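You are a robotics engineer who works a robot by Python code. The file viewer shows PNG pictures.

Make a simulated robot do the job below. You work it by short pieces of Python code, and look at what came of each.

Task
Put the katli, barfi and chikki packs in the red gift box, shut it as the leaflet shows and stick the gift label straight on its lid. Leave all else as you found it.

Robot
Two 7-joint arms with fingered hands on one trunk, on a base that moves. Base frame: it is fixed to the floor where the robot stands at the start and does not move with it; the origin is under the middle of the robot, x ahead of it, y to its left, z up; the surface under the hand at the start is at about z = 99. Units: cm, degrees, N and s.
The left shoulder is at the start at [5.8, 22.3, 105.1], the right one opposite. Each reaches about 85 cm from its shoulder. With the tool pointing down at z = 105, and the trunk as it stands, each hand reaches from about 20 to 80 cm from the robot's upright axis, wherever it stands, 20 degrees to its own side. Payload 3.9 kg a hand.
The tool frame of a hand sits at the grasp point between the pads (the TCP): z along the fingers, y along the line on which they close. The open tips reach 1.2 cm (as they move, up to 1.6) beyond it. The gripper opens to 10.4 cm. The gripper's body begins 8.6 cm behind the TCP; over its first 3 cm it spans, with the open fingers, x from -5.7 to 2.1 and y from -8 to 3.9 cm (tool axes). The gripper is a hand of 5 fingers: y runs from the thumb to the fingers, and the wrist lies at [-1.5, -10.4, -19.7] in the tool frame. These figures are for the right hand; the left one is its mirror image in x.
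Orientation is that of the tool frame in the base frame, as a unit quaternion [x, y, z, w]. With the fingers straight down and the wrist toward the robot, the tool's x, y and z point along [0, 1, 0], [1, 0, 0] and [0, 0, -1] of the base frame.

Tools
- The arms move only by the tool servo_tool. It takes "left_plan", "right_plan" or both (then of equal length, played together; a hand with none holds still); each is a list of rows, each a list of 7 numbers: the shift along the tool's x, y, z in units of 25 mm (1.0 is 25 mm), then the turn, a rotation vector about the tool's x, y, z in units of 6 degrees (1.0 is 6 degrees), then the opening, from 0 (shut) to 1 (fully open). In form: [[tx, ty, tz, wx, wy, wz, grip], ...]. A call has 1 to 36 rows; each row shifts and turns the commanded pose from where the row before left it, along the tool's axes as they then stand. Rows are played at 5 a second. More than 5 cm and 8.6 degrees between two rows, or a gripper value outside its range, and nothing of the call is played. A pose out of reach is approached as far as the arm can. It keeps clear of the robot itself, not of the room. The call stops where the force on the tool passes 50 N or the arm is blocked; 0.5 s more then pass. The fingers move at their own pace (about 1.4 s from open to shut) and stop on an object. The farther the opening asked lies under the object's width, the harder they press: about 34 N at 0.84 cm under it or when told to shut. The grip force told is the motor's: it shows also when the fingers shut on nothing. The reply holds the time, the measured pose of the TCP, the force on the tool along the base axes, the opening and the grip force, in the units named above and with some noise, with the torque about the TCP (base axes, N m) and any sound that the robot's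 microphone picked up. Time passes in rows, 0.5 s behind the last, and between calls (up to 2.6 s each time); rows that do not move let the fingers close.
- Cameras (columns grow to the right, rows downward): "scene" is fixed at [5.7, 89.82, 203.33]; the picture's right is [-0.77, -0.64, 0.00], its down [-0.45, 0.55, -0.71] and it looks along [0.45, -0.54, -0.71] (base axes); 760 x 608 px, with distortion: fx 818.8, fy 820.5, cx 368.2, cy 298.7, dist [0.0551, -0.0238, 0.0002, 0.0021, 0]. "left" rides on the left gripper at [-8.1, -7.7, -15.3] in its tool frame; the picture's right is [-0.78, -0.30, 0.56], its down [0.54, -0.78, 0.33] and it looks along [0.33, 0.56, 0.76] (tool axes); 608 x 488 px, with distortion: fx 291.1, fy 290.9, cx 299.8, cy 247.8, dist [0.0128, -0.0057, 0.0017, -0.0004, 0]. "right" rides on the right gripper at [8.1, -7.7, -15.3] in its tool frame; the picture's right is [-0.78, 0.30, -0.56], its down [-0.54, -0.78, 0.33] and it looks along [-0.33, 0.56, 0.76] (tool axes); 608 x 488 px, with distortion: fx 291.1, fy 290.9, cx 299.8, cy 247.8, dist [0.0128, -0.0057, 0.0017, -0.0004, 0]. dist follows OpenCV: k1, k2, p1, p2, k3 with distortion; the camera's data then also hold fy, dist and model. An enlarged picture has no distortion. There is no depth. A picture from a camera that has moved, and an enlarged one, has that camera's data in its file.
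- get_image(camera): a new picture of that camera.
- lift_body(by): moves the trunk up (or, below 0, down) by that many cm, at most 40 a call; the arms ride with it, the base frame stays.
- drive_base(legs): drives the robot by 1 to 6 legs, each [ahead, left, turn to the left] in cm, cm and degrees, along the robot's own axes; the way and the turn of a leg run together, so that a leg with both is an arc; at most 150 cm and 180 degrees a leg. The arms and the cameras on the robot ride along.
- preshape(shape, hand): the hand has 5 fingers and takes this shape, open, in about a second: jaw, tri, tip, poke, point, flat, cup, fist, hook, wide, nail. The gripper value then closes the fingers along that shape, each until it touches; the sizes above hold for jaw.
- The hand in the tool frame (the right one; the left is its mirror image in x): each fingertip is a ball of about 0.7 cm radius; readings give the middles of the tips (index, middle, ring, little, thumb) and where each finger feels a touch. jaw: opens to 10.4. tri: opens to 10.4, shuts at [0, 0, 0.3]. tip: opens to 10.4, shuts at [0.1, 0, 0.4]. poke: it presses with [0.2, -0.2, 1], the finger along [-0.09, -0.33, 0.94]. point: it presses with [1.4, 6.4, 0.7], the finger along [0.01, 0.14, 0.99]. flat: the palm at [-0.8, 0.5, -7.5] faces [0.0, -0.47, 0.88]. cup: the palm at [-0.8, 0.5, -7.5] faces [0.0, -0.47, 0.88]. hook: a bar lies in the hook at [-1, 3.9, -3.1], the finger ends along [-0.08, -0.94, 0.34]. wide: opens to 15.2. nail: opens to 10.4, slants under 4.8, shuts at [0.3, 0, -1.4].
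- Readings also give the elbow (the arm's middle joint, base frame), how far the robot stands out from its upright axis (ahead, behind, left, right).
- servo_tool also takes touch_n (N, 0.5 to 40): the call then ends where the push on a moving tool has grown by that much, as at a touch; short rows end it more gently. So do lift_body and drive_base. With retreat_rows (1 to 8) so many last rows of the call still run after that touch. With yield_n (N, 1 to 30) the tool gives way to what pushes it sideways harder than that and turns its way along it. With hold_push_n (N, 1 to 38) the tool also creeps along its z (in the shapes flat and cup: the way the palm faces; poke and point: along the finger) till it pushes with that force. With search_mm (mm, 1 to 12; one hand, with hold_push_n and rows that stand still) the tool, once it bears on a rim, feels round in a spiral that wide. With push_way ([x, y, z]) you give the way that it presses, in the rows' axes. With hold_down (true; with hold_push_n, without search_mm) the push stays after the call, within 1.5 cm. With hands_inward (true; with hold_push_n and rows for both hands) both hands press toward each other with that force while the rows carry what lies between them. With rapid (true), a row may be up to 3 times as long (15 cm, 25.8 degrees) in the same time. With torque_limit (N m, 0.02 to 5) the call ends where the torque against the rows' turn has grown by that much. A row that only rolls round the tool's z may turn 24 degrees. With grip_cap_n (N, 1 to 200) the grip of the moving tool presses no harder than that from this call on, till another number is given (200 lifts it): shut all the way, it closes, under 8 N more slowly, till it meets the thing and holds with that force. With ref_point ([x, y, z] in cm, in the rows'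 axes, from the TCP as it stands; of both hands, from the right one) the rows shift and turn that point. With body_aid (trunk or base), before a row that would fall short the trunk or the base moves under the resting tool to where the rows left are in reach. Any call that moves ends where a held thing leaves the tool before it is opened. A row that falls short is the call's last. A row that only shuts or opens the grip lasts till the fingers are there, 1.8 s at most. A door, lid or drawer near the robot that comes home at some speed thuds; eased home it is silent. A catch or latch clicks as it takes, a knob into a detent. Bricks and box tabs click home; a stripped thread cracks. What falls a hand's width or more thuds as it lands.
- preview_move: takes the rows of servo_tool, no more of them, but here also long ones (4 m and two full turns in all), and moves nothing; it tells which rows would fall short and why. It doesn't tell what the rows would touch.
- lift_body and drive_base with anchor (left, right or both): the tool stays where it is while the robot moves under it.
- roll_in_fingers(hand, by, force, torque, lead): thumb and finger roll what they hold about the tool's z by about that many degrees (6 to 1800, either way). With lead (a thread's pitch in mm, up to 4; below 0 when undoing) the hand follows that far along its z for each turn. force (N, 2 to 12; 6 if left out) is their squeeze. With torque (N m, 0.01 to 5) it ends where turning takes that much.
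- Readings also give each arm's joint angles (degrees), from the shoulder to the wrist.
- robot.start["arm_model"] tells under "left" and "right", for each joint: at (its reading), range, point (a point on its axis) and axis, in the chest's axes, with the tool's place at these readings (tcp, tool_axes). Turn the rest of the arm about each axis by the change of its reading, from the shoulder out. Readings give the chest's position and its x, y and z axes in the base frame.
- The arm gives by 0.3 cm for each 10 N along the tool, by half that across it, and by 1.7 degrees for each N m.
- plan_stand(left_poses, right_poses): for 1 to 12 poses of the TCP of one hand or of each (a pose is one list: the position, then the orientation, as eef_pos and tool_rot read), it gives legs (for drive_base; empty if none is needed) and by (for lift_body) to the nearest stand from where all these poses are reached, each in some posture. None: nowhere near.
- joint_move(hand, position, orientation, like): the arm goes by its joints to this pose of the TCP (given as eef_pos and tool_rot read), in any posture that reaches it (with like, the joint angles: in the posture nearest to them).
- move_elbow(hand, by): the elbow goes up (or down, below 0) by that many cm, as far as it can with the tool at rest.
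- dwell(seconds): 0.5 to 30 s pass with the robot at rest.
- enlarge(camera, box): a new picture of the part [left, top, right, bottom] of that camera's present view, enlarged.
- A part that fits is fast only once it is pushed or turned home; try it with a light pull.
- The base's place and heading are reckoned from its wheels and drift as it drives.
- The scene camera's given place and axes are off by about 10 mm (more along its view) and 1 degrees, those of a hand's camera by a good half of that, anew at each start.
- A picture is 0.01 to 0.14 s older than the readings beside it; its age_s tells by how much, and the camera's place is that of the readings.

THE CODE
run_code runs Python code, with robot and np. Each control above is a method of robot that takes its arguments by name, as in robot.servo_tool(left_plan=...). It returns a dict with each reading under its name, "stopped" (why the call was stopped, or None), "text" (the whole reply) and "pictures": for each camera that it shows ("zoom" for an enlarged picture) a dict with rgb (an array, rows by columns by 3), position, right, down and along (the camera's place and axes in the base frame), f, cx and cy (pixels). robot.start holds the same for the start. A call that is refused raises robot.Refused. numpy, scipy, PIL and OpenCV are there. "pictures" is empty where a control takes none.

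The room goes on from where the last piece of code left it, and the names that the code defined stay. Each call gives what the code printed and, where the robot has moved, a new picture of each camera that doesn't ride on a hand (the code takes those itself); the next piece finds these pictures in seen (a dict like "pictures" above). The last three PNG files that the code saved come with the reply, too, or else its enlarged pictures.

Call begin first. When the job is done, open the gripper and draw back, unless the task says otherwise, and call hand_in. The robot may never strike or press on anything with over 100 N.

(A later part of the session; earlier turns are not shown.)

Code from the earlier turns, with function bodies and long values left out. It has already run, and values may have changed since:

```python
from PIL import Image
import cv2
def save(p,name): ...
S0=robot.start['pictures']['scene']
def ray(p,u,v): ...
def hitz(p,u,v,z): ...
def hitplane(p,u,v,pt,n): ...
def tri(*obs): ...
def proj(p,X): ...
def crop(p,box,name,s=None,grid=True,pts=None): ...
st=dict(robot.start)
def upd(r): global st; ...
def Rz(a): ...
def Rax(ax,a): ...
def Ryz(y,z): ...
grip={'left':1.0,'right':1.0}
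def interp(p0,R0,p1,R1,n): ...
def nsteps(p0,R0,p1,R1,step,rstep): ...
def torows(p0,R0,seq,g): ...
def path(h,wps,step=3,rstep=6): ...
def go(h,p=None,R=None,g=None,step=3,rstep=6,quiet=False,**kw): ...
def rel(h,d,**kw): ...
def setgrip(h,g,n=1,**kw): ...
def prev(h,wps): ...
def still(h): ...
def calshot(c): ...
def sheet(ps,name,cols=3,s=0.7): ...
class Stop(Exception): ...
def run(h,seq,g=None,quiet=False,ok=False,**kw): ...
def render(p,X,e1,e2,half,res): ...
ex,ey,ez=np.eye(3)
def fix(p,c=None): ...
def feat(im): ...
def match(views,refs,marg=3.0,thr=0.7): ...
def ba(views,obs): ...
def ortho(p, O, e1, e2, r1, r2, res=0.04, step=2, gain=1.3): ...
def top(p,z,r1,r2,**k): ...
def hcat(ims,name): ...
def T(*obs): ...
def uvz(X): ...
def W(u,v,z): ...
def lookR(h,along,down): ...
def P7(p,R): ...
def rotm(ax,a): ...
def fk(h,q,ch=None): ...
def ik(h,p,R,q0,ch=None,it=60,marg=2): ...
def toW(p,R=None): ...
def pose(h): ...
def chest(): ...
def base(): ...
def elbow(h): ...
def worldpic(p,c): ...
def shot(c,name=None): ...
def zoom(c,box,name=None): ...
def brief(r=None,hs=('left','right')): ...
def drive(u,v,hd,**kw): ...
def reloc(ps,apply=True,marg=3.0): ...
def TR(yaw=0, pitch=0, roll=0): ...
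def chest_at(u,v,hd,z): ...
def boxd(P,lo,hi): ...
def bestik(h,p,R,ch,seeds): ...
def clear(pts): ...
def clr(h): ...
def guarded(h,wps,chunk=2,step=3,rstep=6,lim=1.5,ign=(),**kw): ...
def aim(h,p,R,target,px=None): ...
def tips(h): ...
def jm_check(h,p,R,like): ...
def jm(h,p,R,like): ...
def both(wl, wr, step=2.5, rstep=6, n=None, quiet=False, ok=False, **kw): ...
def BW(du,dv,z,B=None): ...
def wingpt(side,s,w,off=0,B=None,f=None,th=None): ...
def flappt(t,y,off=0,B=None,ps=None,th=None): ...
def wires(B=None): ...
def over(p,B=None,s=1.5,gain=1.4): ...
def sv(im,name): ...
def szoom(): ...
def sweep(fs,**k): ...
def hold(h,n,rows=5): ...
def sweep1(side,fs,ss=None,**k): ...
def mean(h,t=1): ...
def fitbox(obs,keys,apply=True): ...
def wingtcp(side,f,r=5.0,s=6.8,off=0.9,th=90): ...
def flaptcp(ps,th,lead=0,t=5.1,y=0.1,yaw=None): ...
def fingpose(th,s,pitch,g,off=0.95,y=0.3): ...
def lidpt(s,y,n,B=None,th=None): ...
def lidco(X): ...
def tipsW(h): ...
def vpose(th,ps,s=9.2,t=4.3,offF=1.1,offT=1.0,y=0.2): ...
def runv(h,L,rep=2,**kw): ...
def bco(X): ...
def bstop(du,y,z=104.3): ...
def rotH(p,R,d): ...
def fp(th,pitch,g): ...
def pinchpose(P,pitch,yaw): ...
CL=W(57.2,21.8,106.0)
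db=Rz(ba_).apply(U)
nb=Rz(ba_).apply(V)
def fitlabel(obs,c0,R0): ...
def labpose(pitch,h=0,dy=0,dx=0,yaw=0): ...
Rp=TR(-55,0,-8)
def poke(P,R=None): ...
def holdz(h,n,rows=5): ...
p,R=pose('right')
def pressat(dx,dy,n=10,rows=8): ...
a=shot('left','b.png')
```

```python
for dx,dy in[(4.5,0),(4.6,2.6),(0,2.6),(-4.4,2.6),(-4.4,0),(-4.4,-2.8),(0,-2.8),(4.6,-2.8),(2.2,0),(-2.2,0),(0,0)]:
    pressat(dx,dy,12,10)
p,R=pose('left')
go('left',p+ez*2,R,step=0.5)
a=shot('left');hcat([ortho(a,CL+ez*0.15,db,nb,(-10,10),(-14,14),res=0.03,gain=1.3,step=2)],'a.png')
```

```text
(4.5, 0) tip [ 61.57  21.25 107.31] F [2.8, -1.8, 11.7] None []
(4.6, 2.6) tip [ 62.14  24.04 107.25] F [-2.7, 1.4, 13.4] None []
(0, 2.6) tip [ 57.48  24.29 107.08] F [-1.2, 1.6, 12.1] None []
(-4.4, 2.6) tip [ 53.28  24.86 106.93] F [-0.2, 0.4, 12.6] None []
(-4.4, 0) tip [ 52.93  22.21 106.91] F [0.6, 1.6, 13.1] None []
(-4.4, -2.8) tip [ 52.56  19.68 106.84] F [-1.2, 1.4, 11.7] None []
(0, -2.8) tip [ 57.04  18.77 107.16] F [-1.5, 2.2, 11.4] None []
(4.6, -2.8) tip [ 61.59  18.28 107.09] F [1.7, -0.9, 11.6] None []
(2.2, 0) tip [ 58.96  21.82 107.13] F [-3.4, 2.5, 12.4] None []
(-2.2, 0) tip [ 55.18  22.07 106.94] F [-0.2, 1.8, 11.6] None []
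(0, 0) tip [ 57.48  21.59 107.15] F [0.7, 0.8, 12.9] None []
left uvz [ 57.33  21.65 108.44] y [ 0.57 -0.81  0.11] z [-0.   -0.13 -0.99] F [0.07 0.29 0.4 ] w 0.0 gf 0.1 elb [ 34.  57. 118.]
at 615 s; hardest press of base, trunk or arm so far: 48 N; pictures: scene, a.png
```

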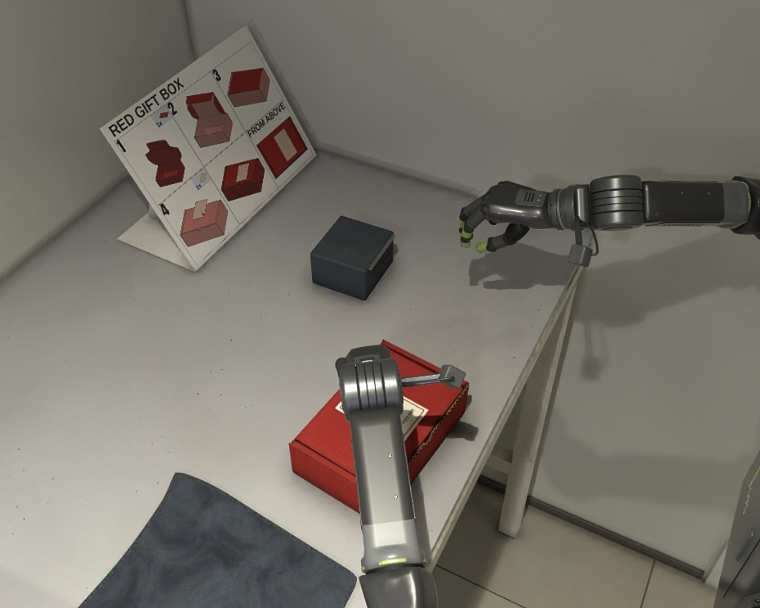

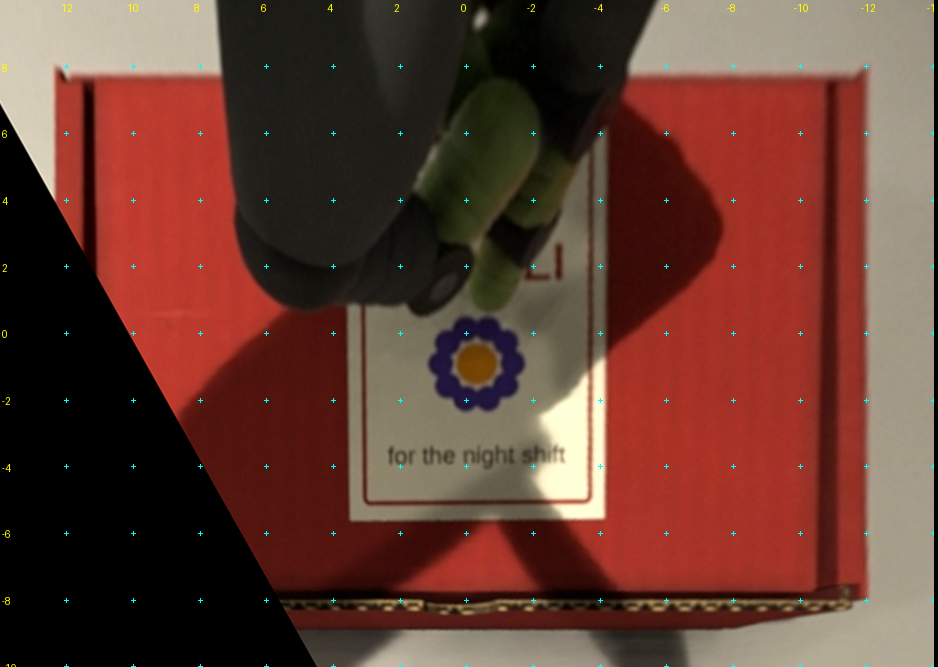

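```python
a0=a
P=CL.copy();P[2]=106.35
go('left',*poke(P+ez*0.2),step=0.5,quiet=True)
R=pose('left')[1];way=R.inv().apply(-ez);d=R.inv().apply(nb*0.1)/2.5
rows=[[0,0,0,0,0,0,0.0]]*6+[[*map(float,d),0,0,0,0.0]]*8
r=upd(robot.servo_tool(left_plan=rows,hold_push_n=2.0,push_way=[float(x) for x in way]));brief(r,('left',))
p,R=pose('left');go('left',p+ez*2,R,step=0.5,quiet=True)
go('left',*poke(P+ez*1.1),quiet=True)
a=shot('left');hcat([ortho(a,CL+ez*0.15,db,nb,(-10,10),(-14,14),res=0.03,gain=1.3,step=2)],'a.png')
guarded('left',[(W(56,28,117),Rp),(W(52,48,122),TR(-15,5,-25)),(W(50,58,122),TR(0,10,-15))],chunk=5,ign=('box','lid'))
zs=zoom('scene',[270,320,490,540],'c.png')
hcat([ortho(zs,CL+ez*0.1,db,nb,(-10,10),(-14,14),res=0.03,gain=1.1,step=2)],'b.png')
```

```text
left uvz [ 57.66  22.76 107.5 ] y [ 0.57 -0.81  0.12] z [ 0.   -0.14 -0.99] F [-0.19 -1.29  2.9 ] w 0.0 gf 0.0 elb [ 34.  57. 117.]
  > left_touch: [[-0.44, 0.47, 1.09], -, -, -, -]
left uvz [ 49.99  57.96 121.98] y [ 0.98 -0.    0.18] z [ 0.18 -0.26 -0.95] F [-0.16 -0.27 -0.6 ] w 0.0 gf 0.1 elb [ 15.  79. 123.]
{'lid': 38.8, 'leaf': 95.9, 'table': 31.1, 'wall': 85.5, 'box': 42.4, 'mach': 21.4} [62.9, 71.3, -35.2, 114.0, 75.4, -73.6, 40.9]
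at 627 s; hardest press of base, trunk or arm so far: 48 N; pictures: scene, a.png, c.png, b.png
```

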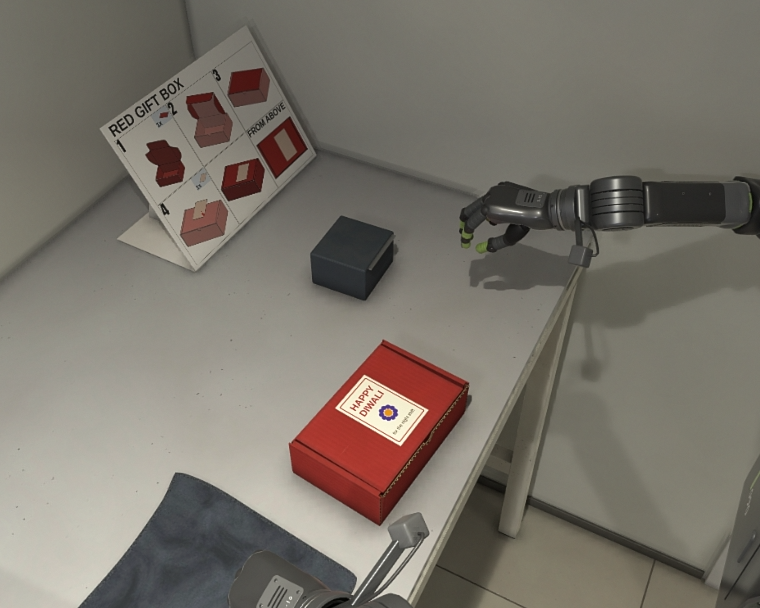

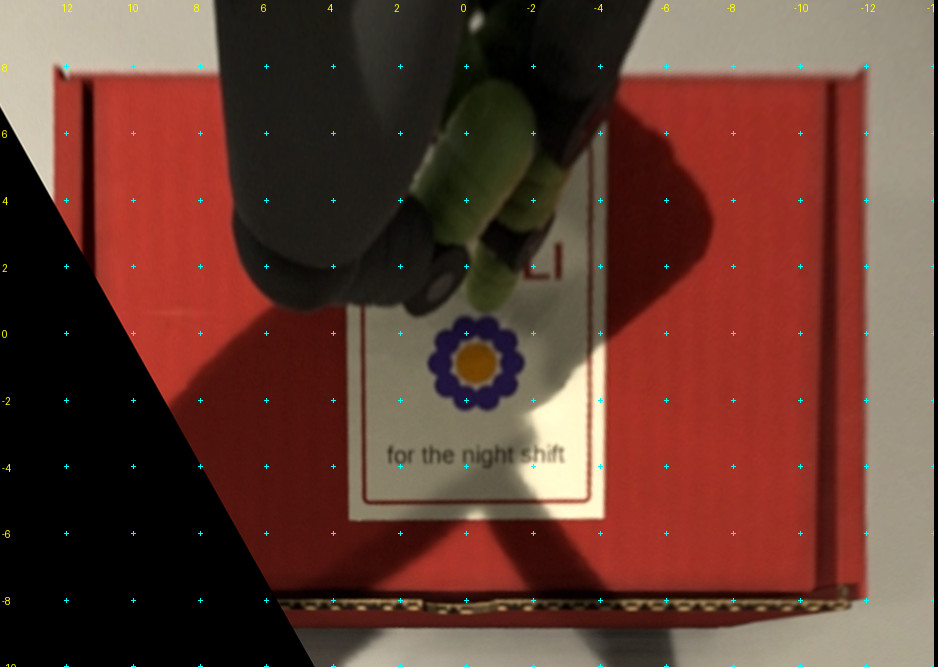

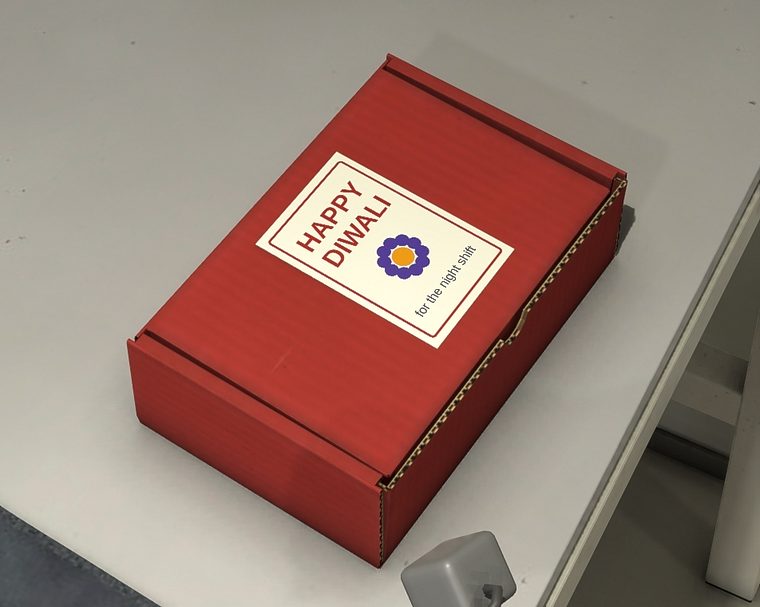

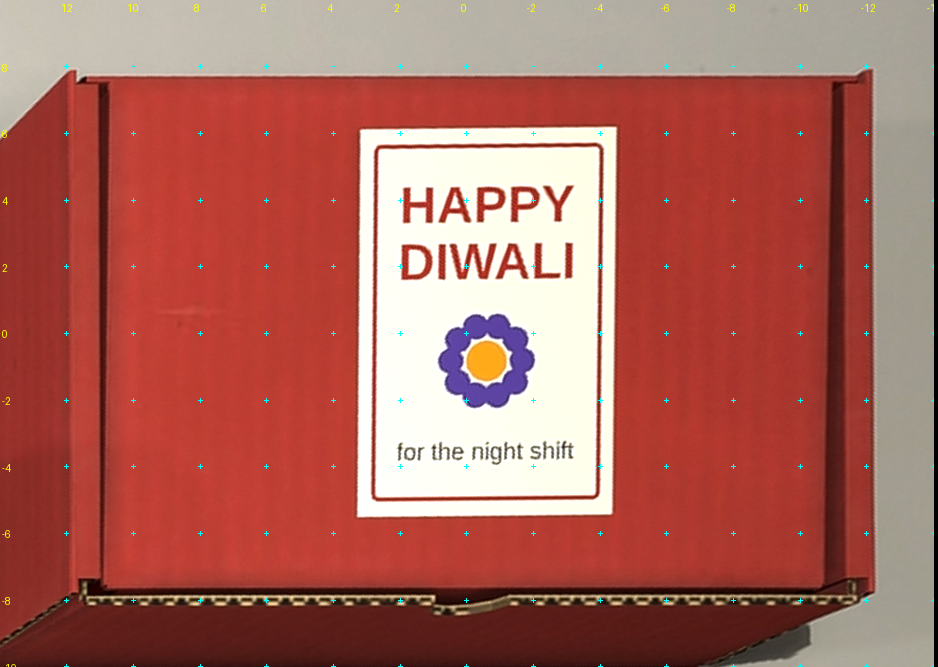

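```python
guarded('right',[(W(53,0,126),TR(0,15))],chunk=3,step=2)
for h in('left','right'):
    r=upd(robot.preshape(shape='jaw',hand=h));grip[h]=1.0;setgrip(h,1.0)
drive(-5,26.5,0)
r=upd(robot.dwell(seconds=10));brief(r)
s=shot('scene')
Image.fromarray(np.hstack([S0['rgb'],s['rgb']])).save('a.png')
zs2=zoom('scene',[270,320,490,540],'c.png')
print('change in box view',np.abs(cv2.GaussianBlur(zs2['rgb'],(0,0),1).astype(int)-cv2.GaussianBlur(zs['rgb'],(0,0),1))[40:500,120:640].mean())
print('box centre moved',np.linalg.norm(CL[:2]-W(58.1,20.5,0)[:2]))
```

```text
right uvz [ 52.89   0.1  126.01] y [0.96 0.   0.27] z [ 0.27  0.01 -0.96] F [ 0.11 -0.43 -0.3 ] w 0.98 gf 0.1 elb [ 22. -23. 127.]
{'lid': 28.5, 'leaf': 76.2, 'table': 28.6, 'wall': 13.8, 'box': 34.4, 'mach': 84.7} [84.0, 58.3, -52.2, 114.5, 59.4, -87.2, 47.2]
left uvz [ 50.02  58.05 122.  ] y [ 0.98 -0.    0.18] z [ 0.17 -0.26 -0.95] F [ 0.96  0.6  -0.2 ] w 10.12 gf 0.0 elb [ 15.  80. 123.]
right uvz [ 52.9    0.12 125.99] y [0.96 0.   0.27] z [ 0.27  0.01 -0.96] F [ 0.67 -0.67  0.  ] w 9.66 gf 0.2 elb [ 22. -23. 127.]
left uvz [ 42.09  57.54 121.92] y [ 0.98 -0.    0.18] z [ 0.18 -0.26 -0.95] F [ 0.38 -1.01 -0.2 ] w 10.12 gf 0.1 elb [  7.  79. 124.]
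right uvz [ 45.29  -0.6  126.07] y [0.97 0.   0.26] z [ 0.26  0.01 -0.97] F [-0.11  0.43 -0.6 ] w 9.66 gf 0.2 elb [ 15. -23. 127.]
base [-4.94 26.33  0.  ] 0.2646275209428808 [57.2, 30.5, 60.6, 57.1]
left uvz [ 42.17  57.54 121.9 ] y [ 0.98 -0.    0.18] z [ 0.17 -0.26 -0.95] F [-0.1   0.02  0.4 ] w 10.12 gf 0.0 elb [  7.  79. 124.]
right uvz [ 45.34  -0.36 126.07] y [0.97 0.   0.26] z [ 0.26  0.01 -0.97] F [0.12 0.08 0.7 ] w 9.66 gf 0.0 elb [ 15. -23. 127.]
change in box view 0.8933848940914159
box centre moved 1.5811388300841867
at 646 s; hardest press of base, trunk or arm so far: 48 N; pictures: scene, a.png, c.png
```

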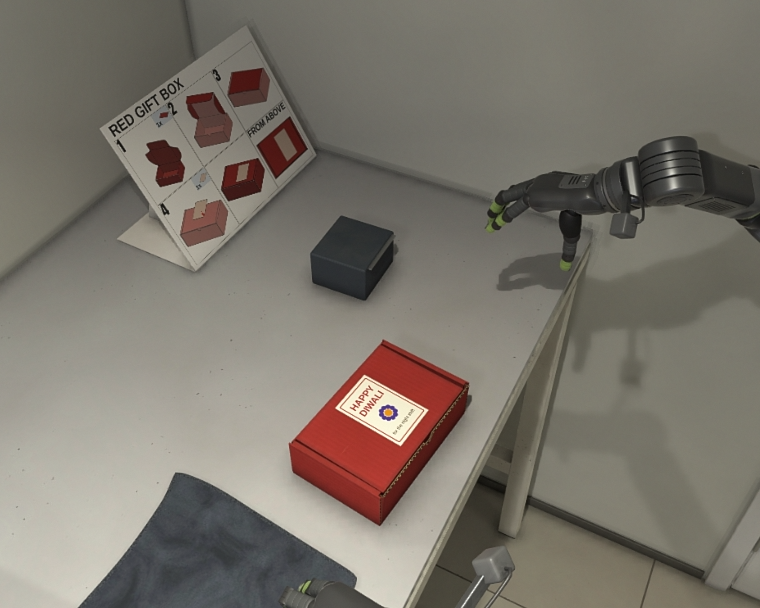

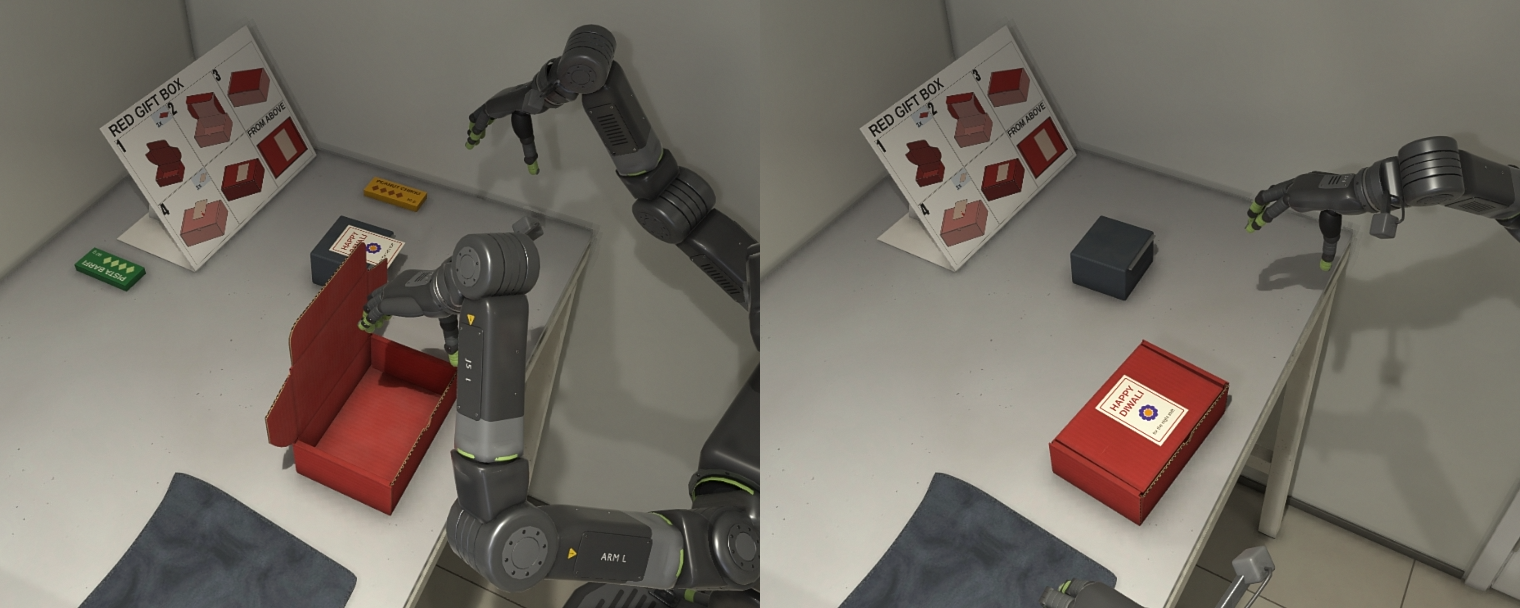

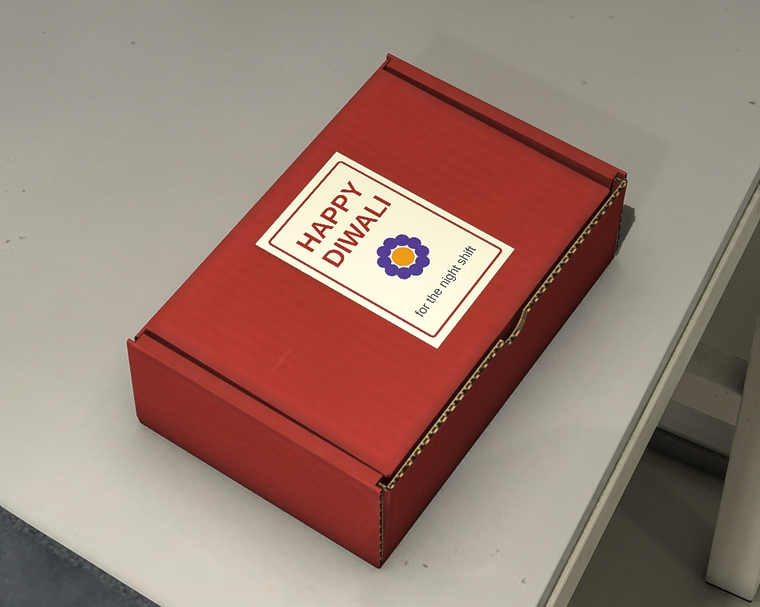

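Request:
hand_in()

```text
Handed in.
```

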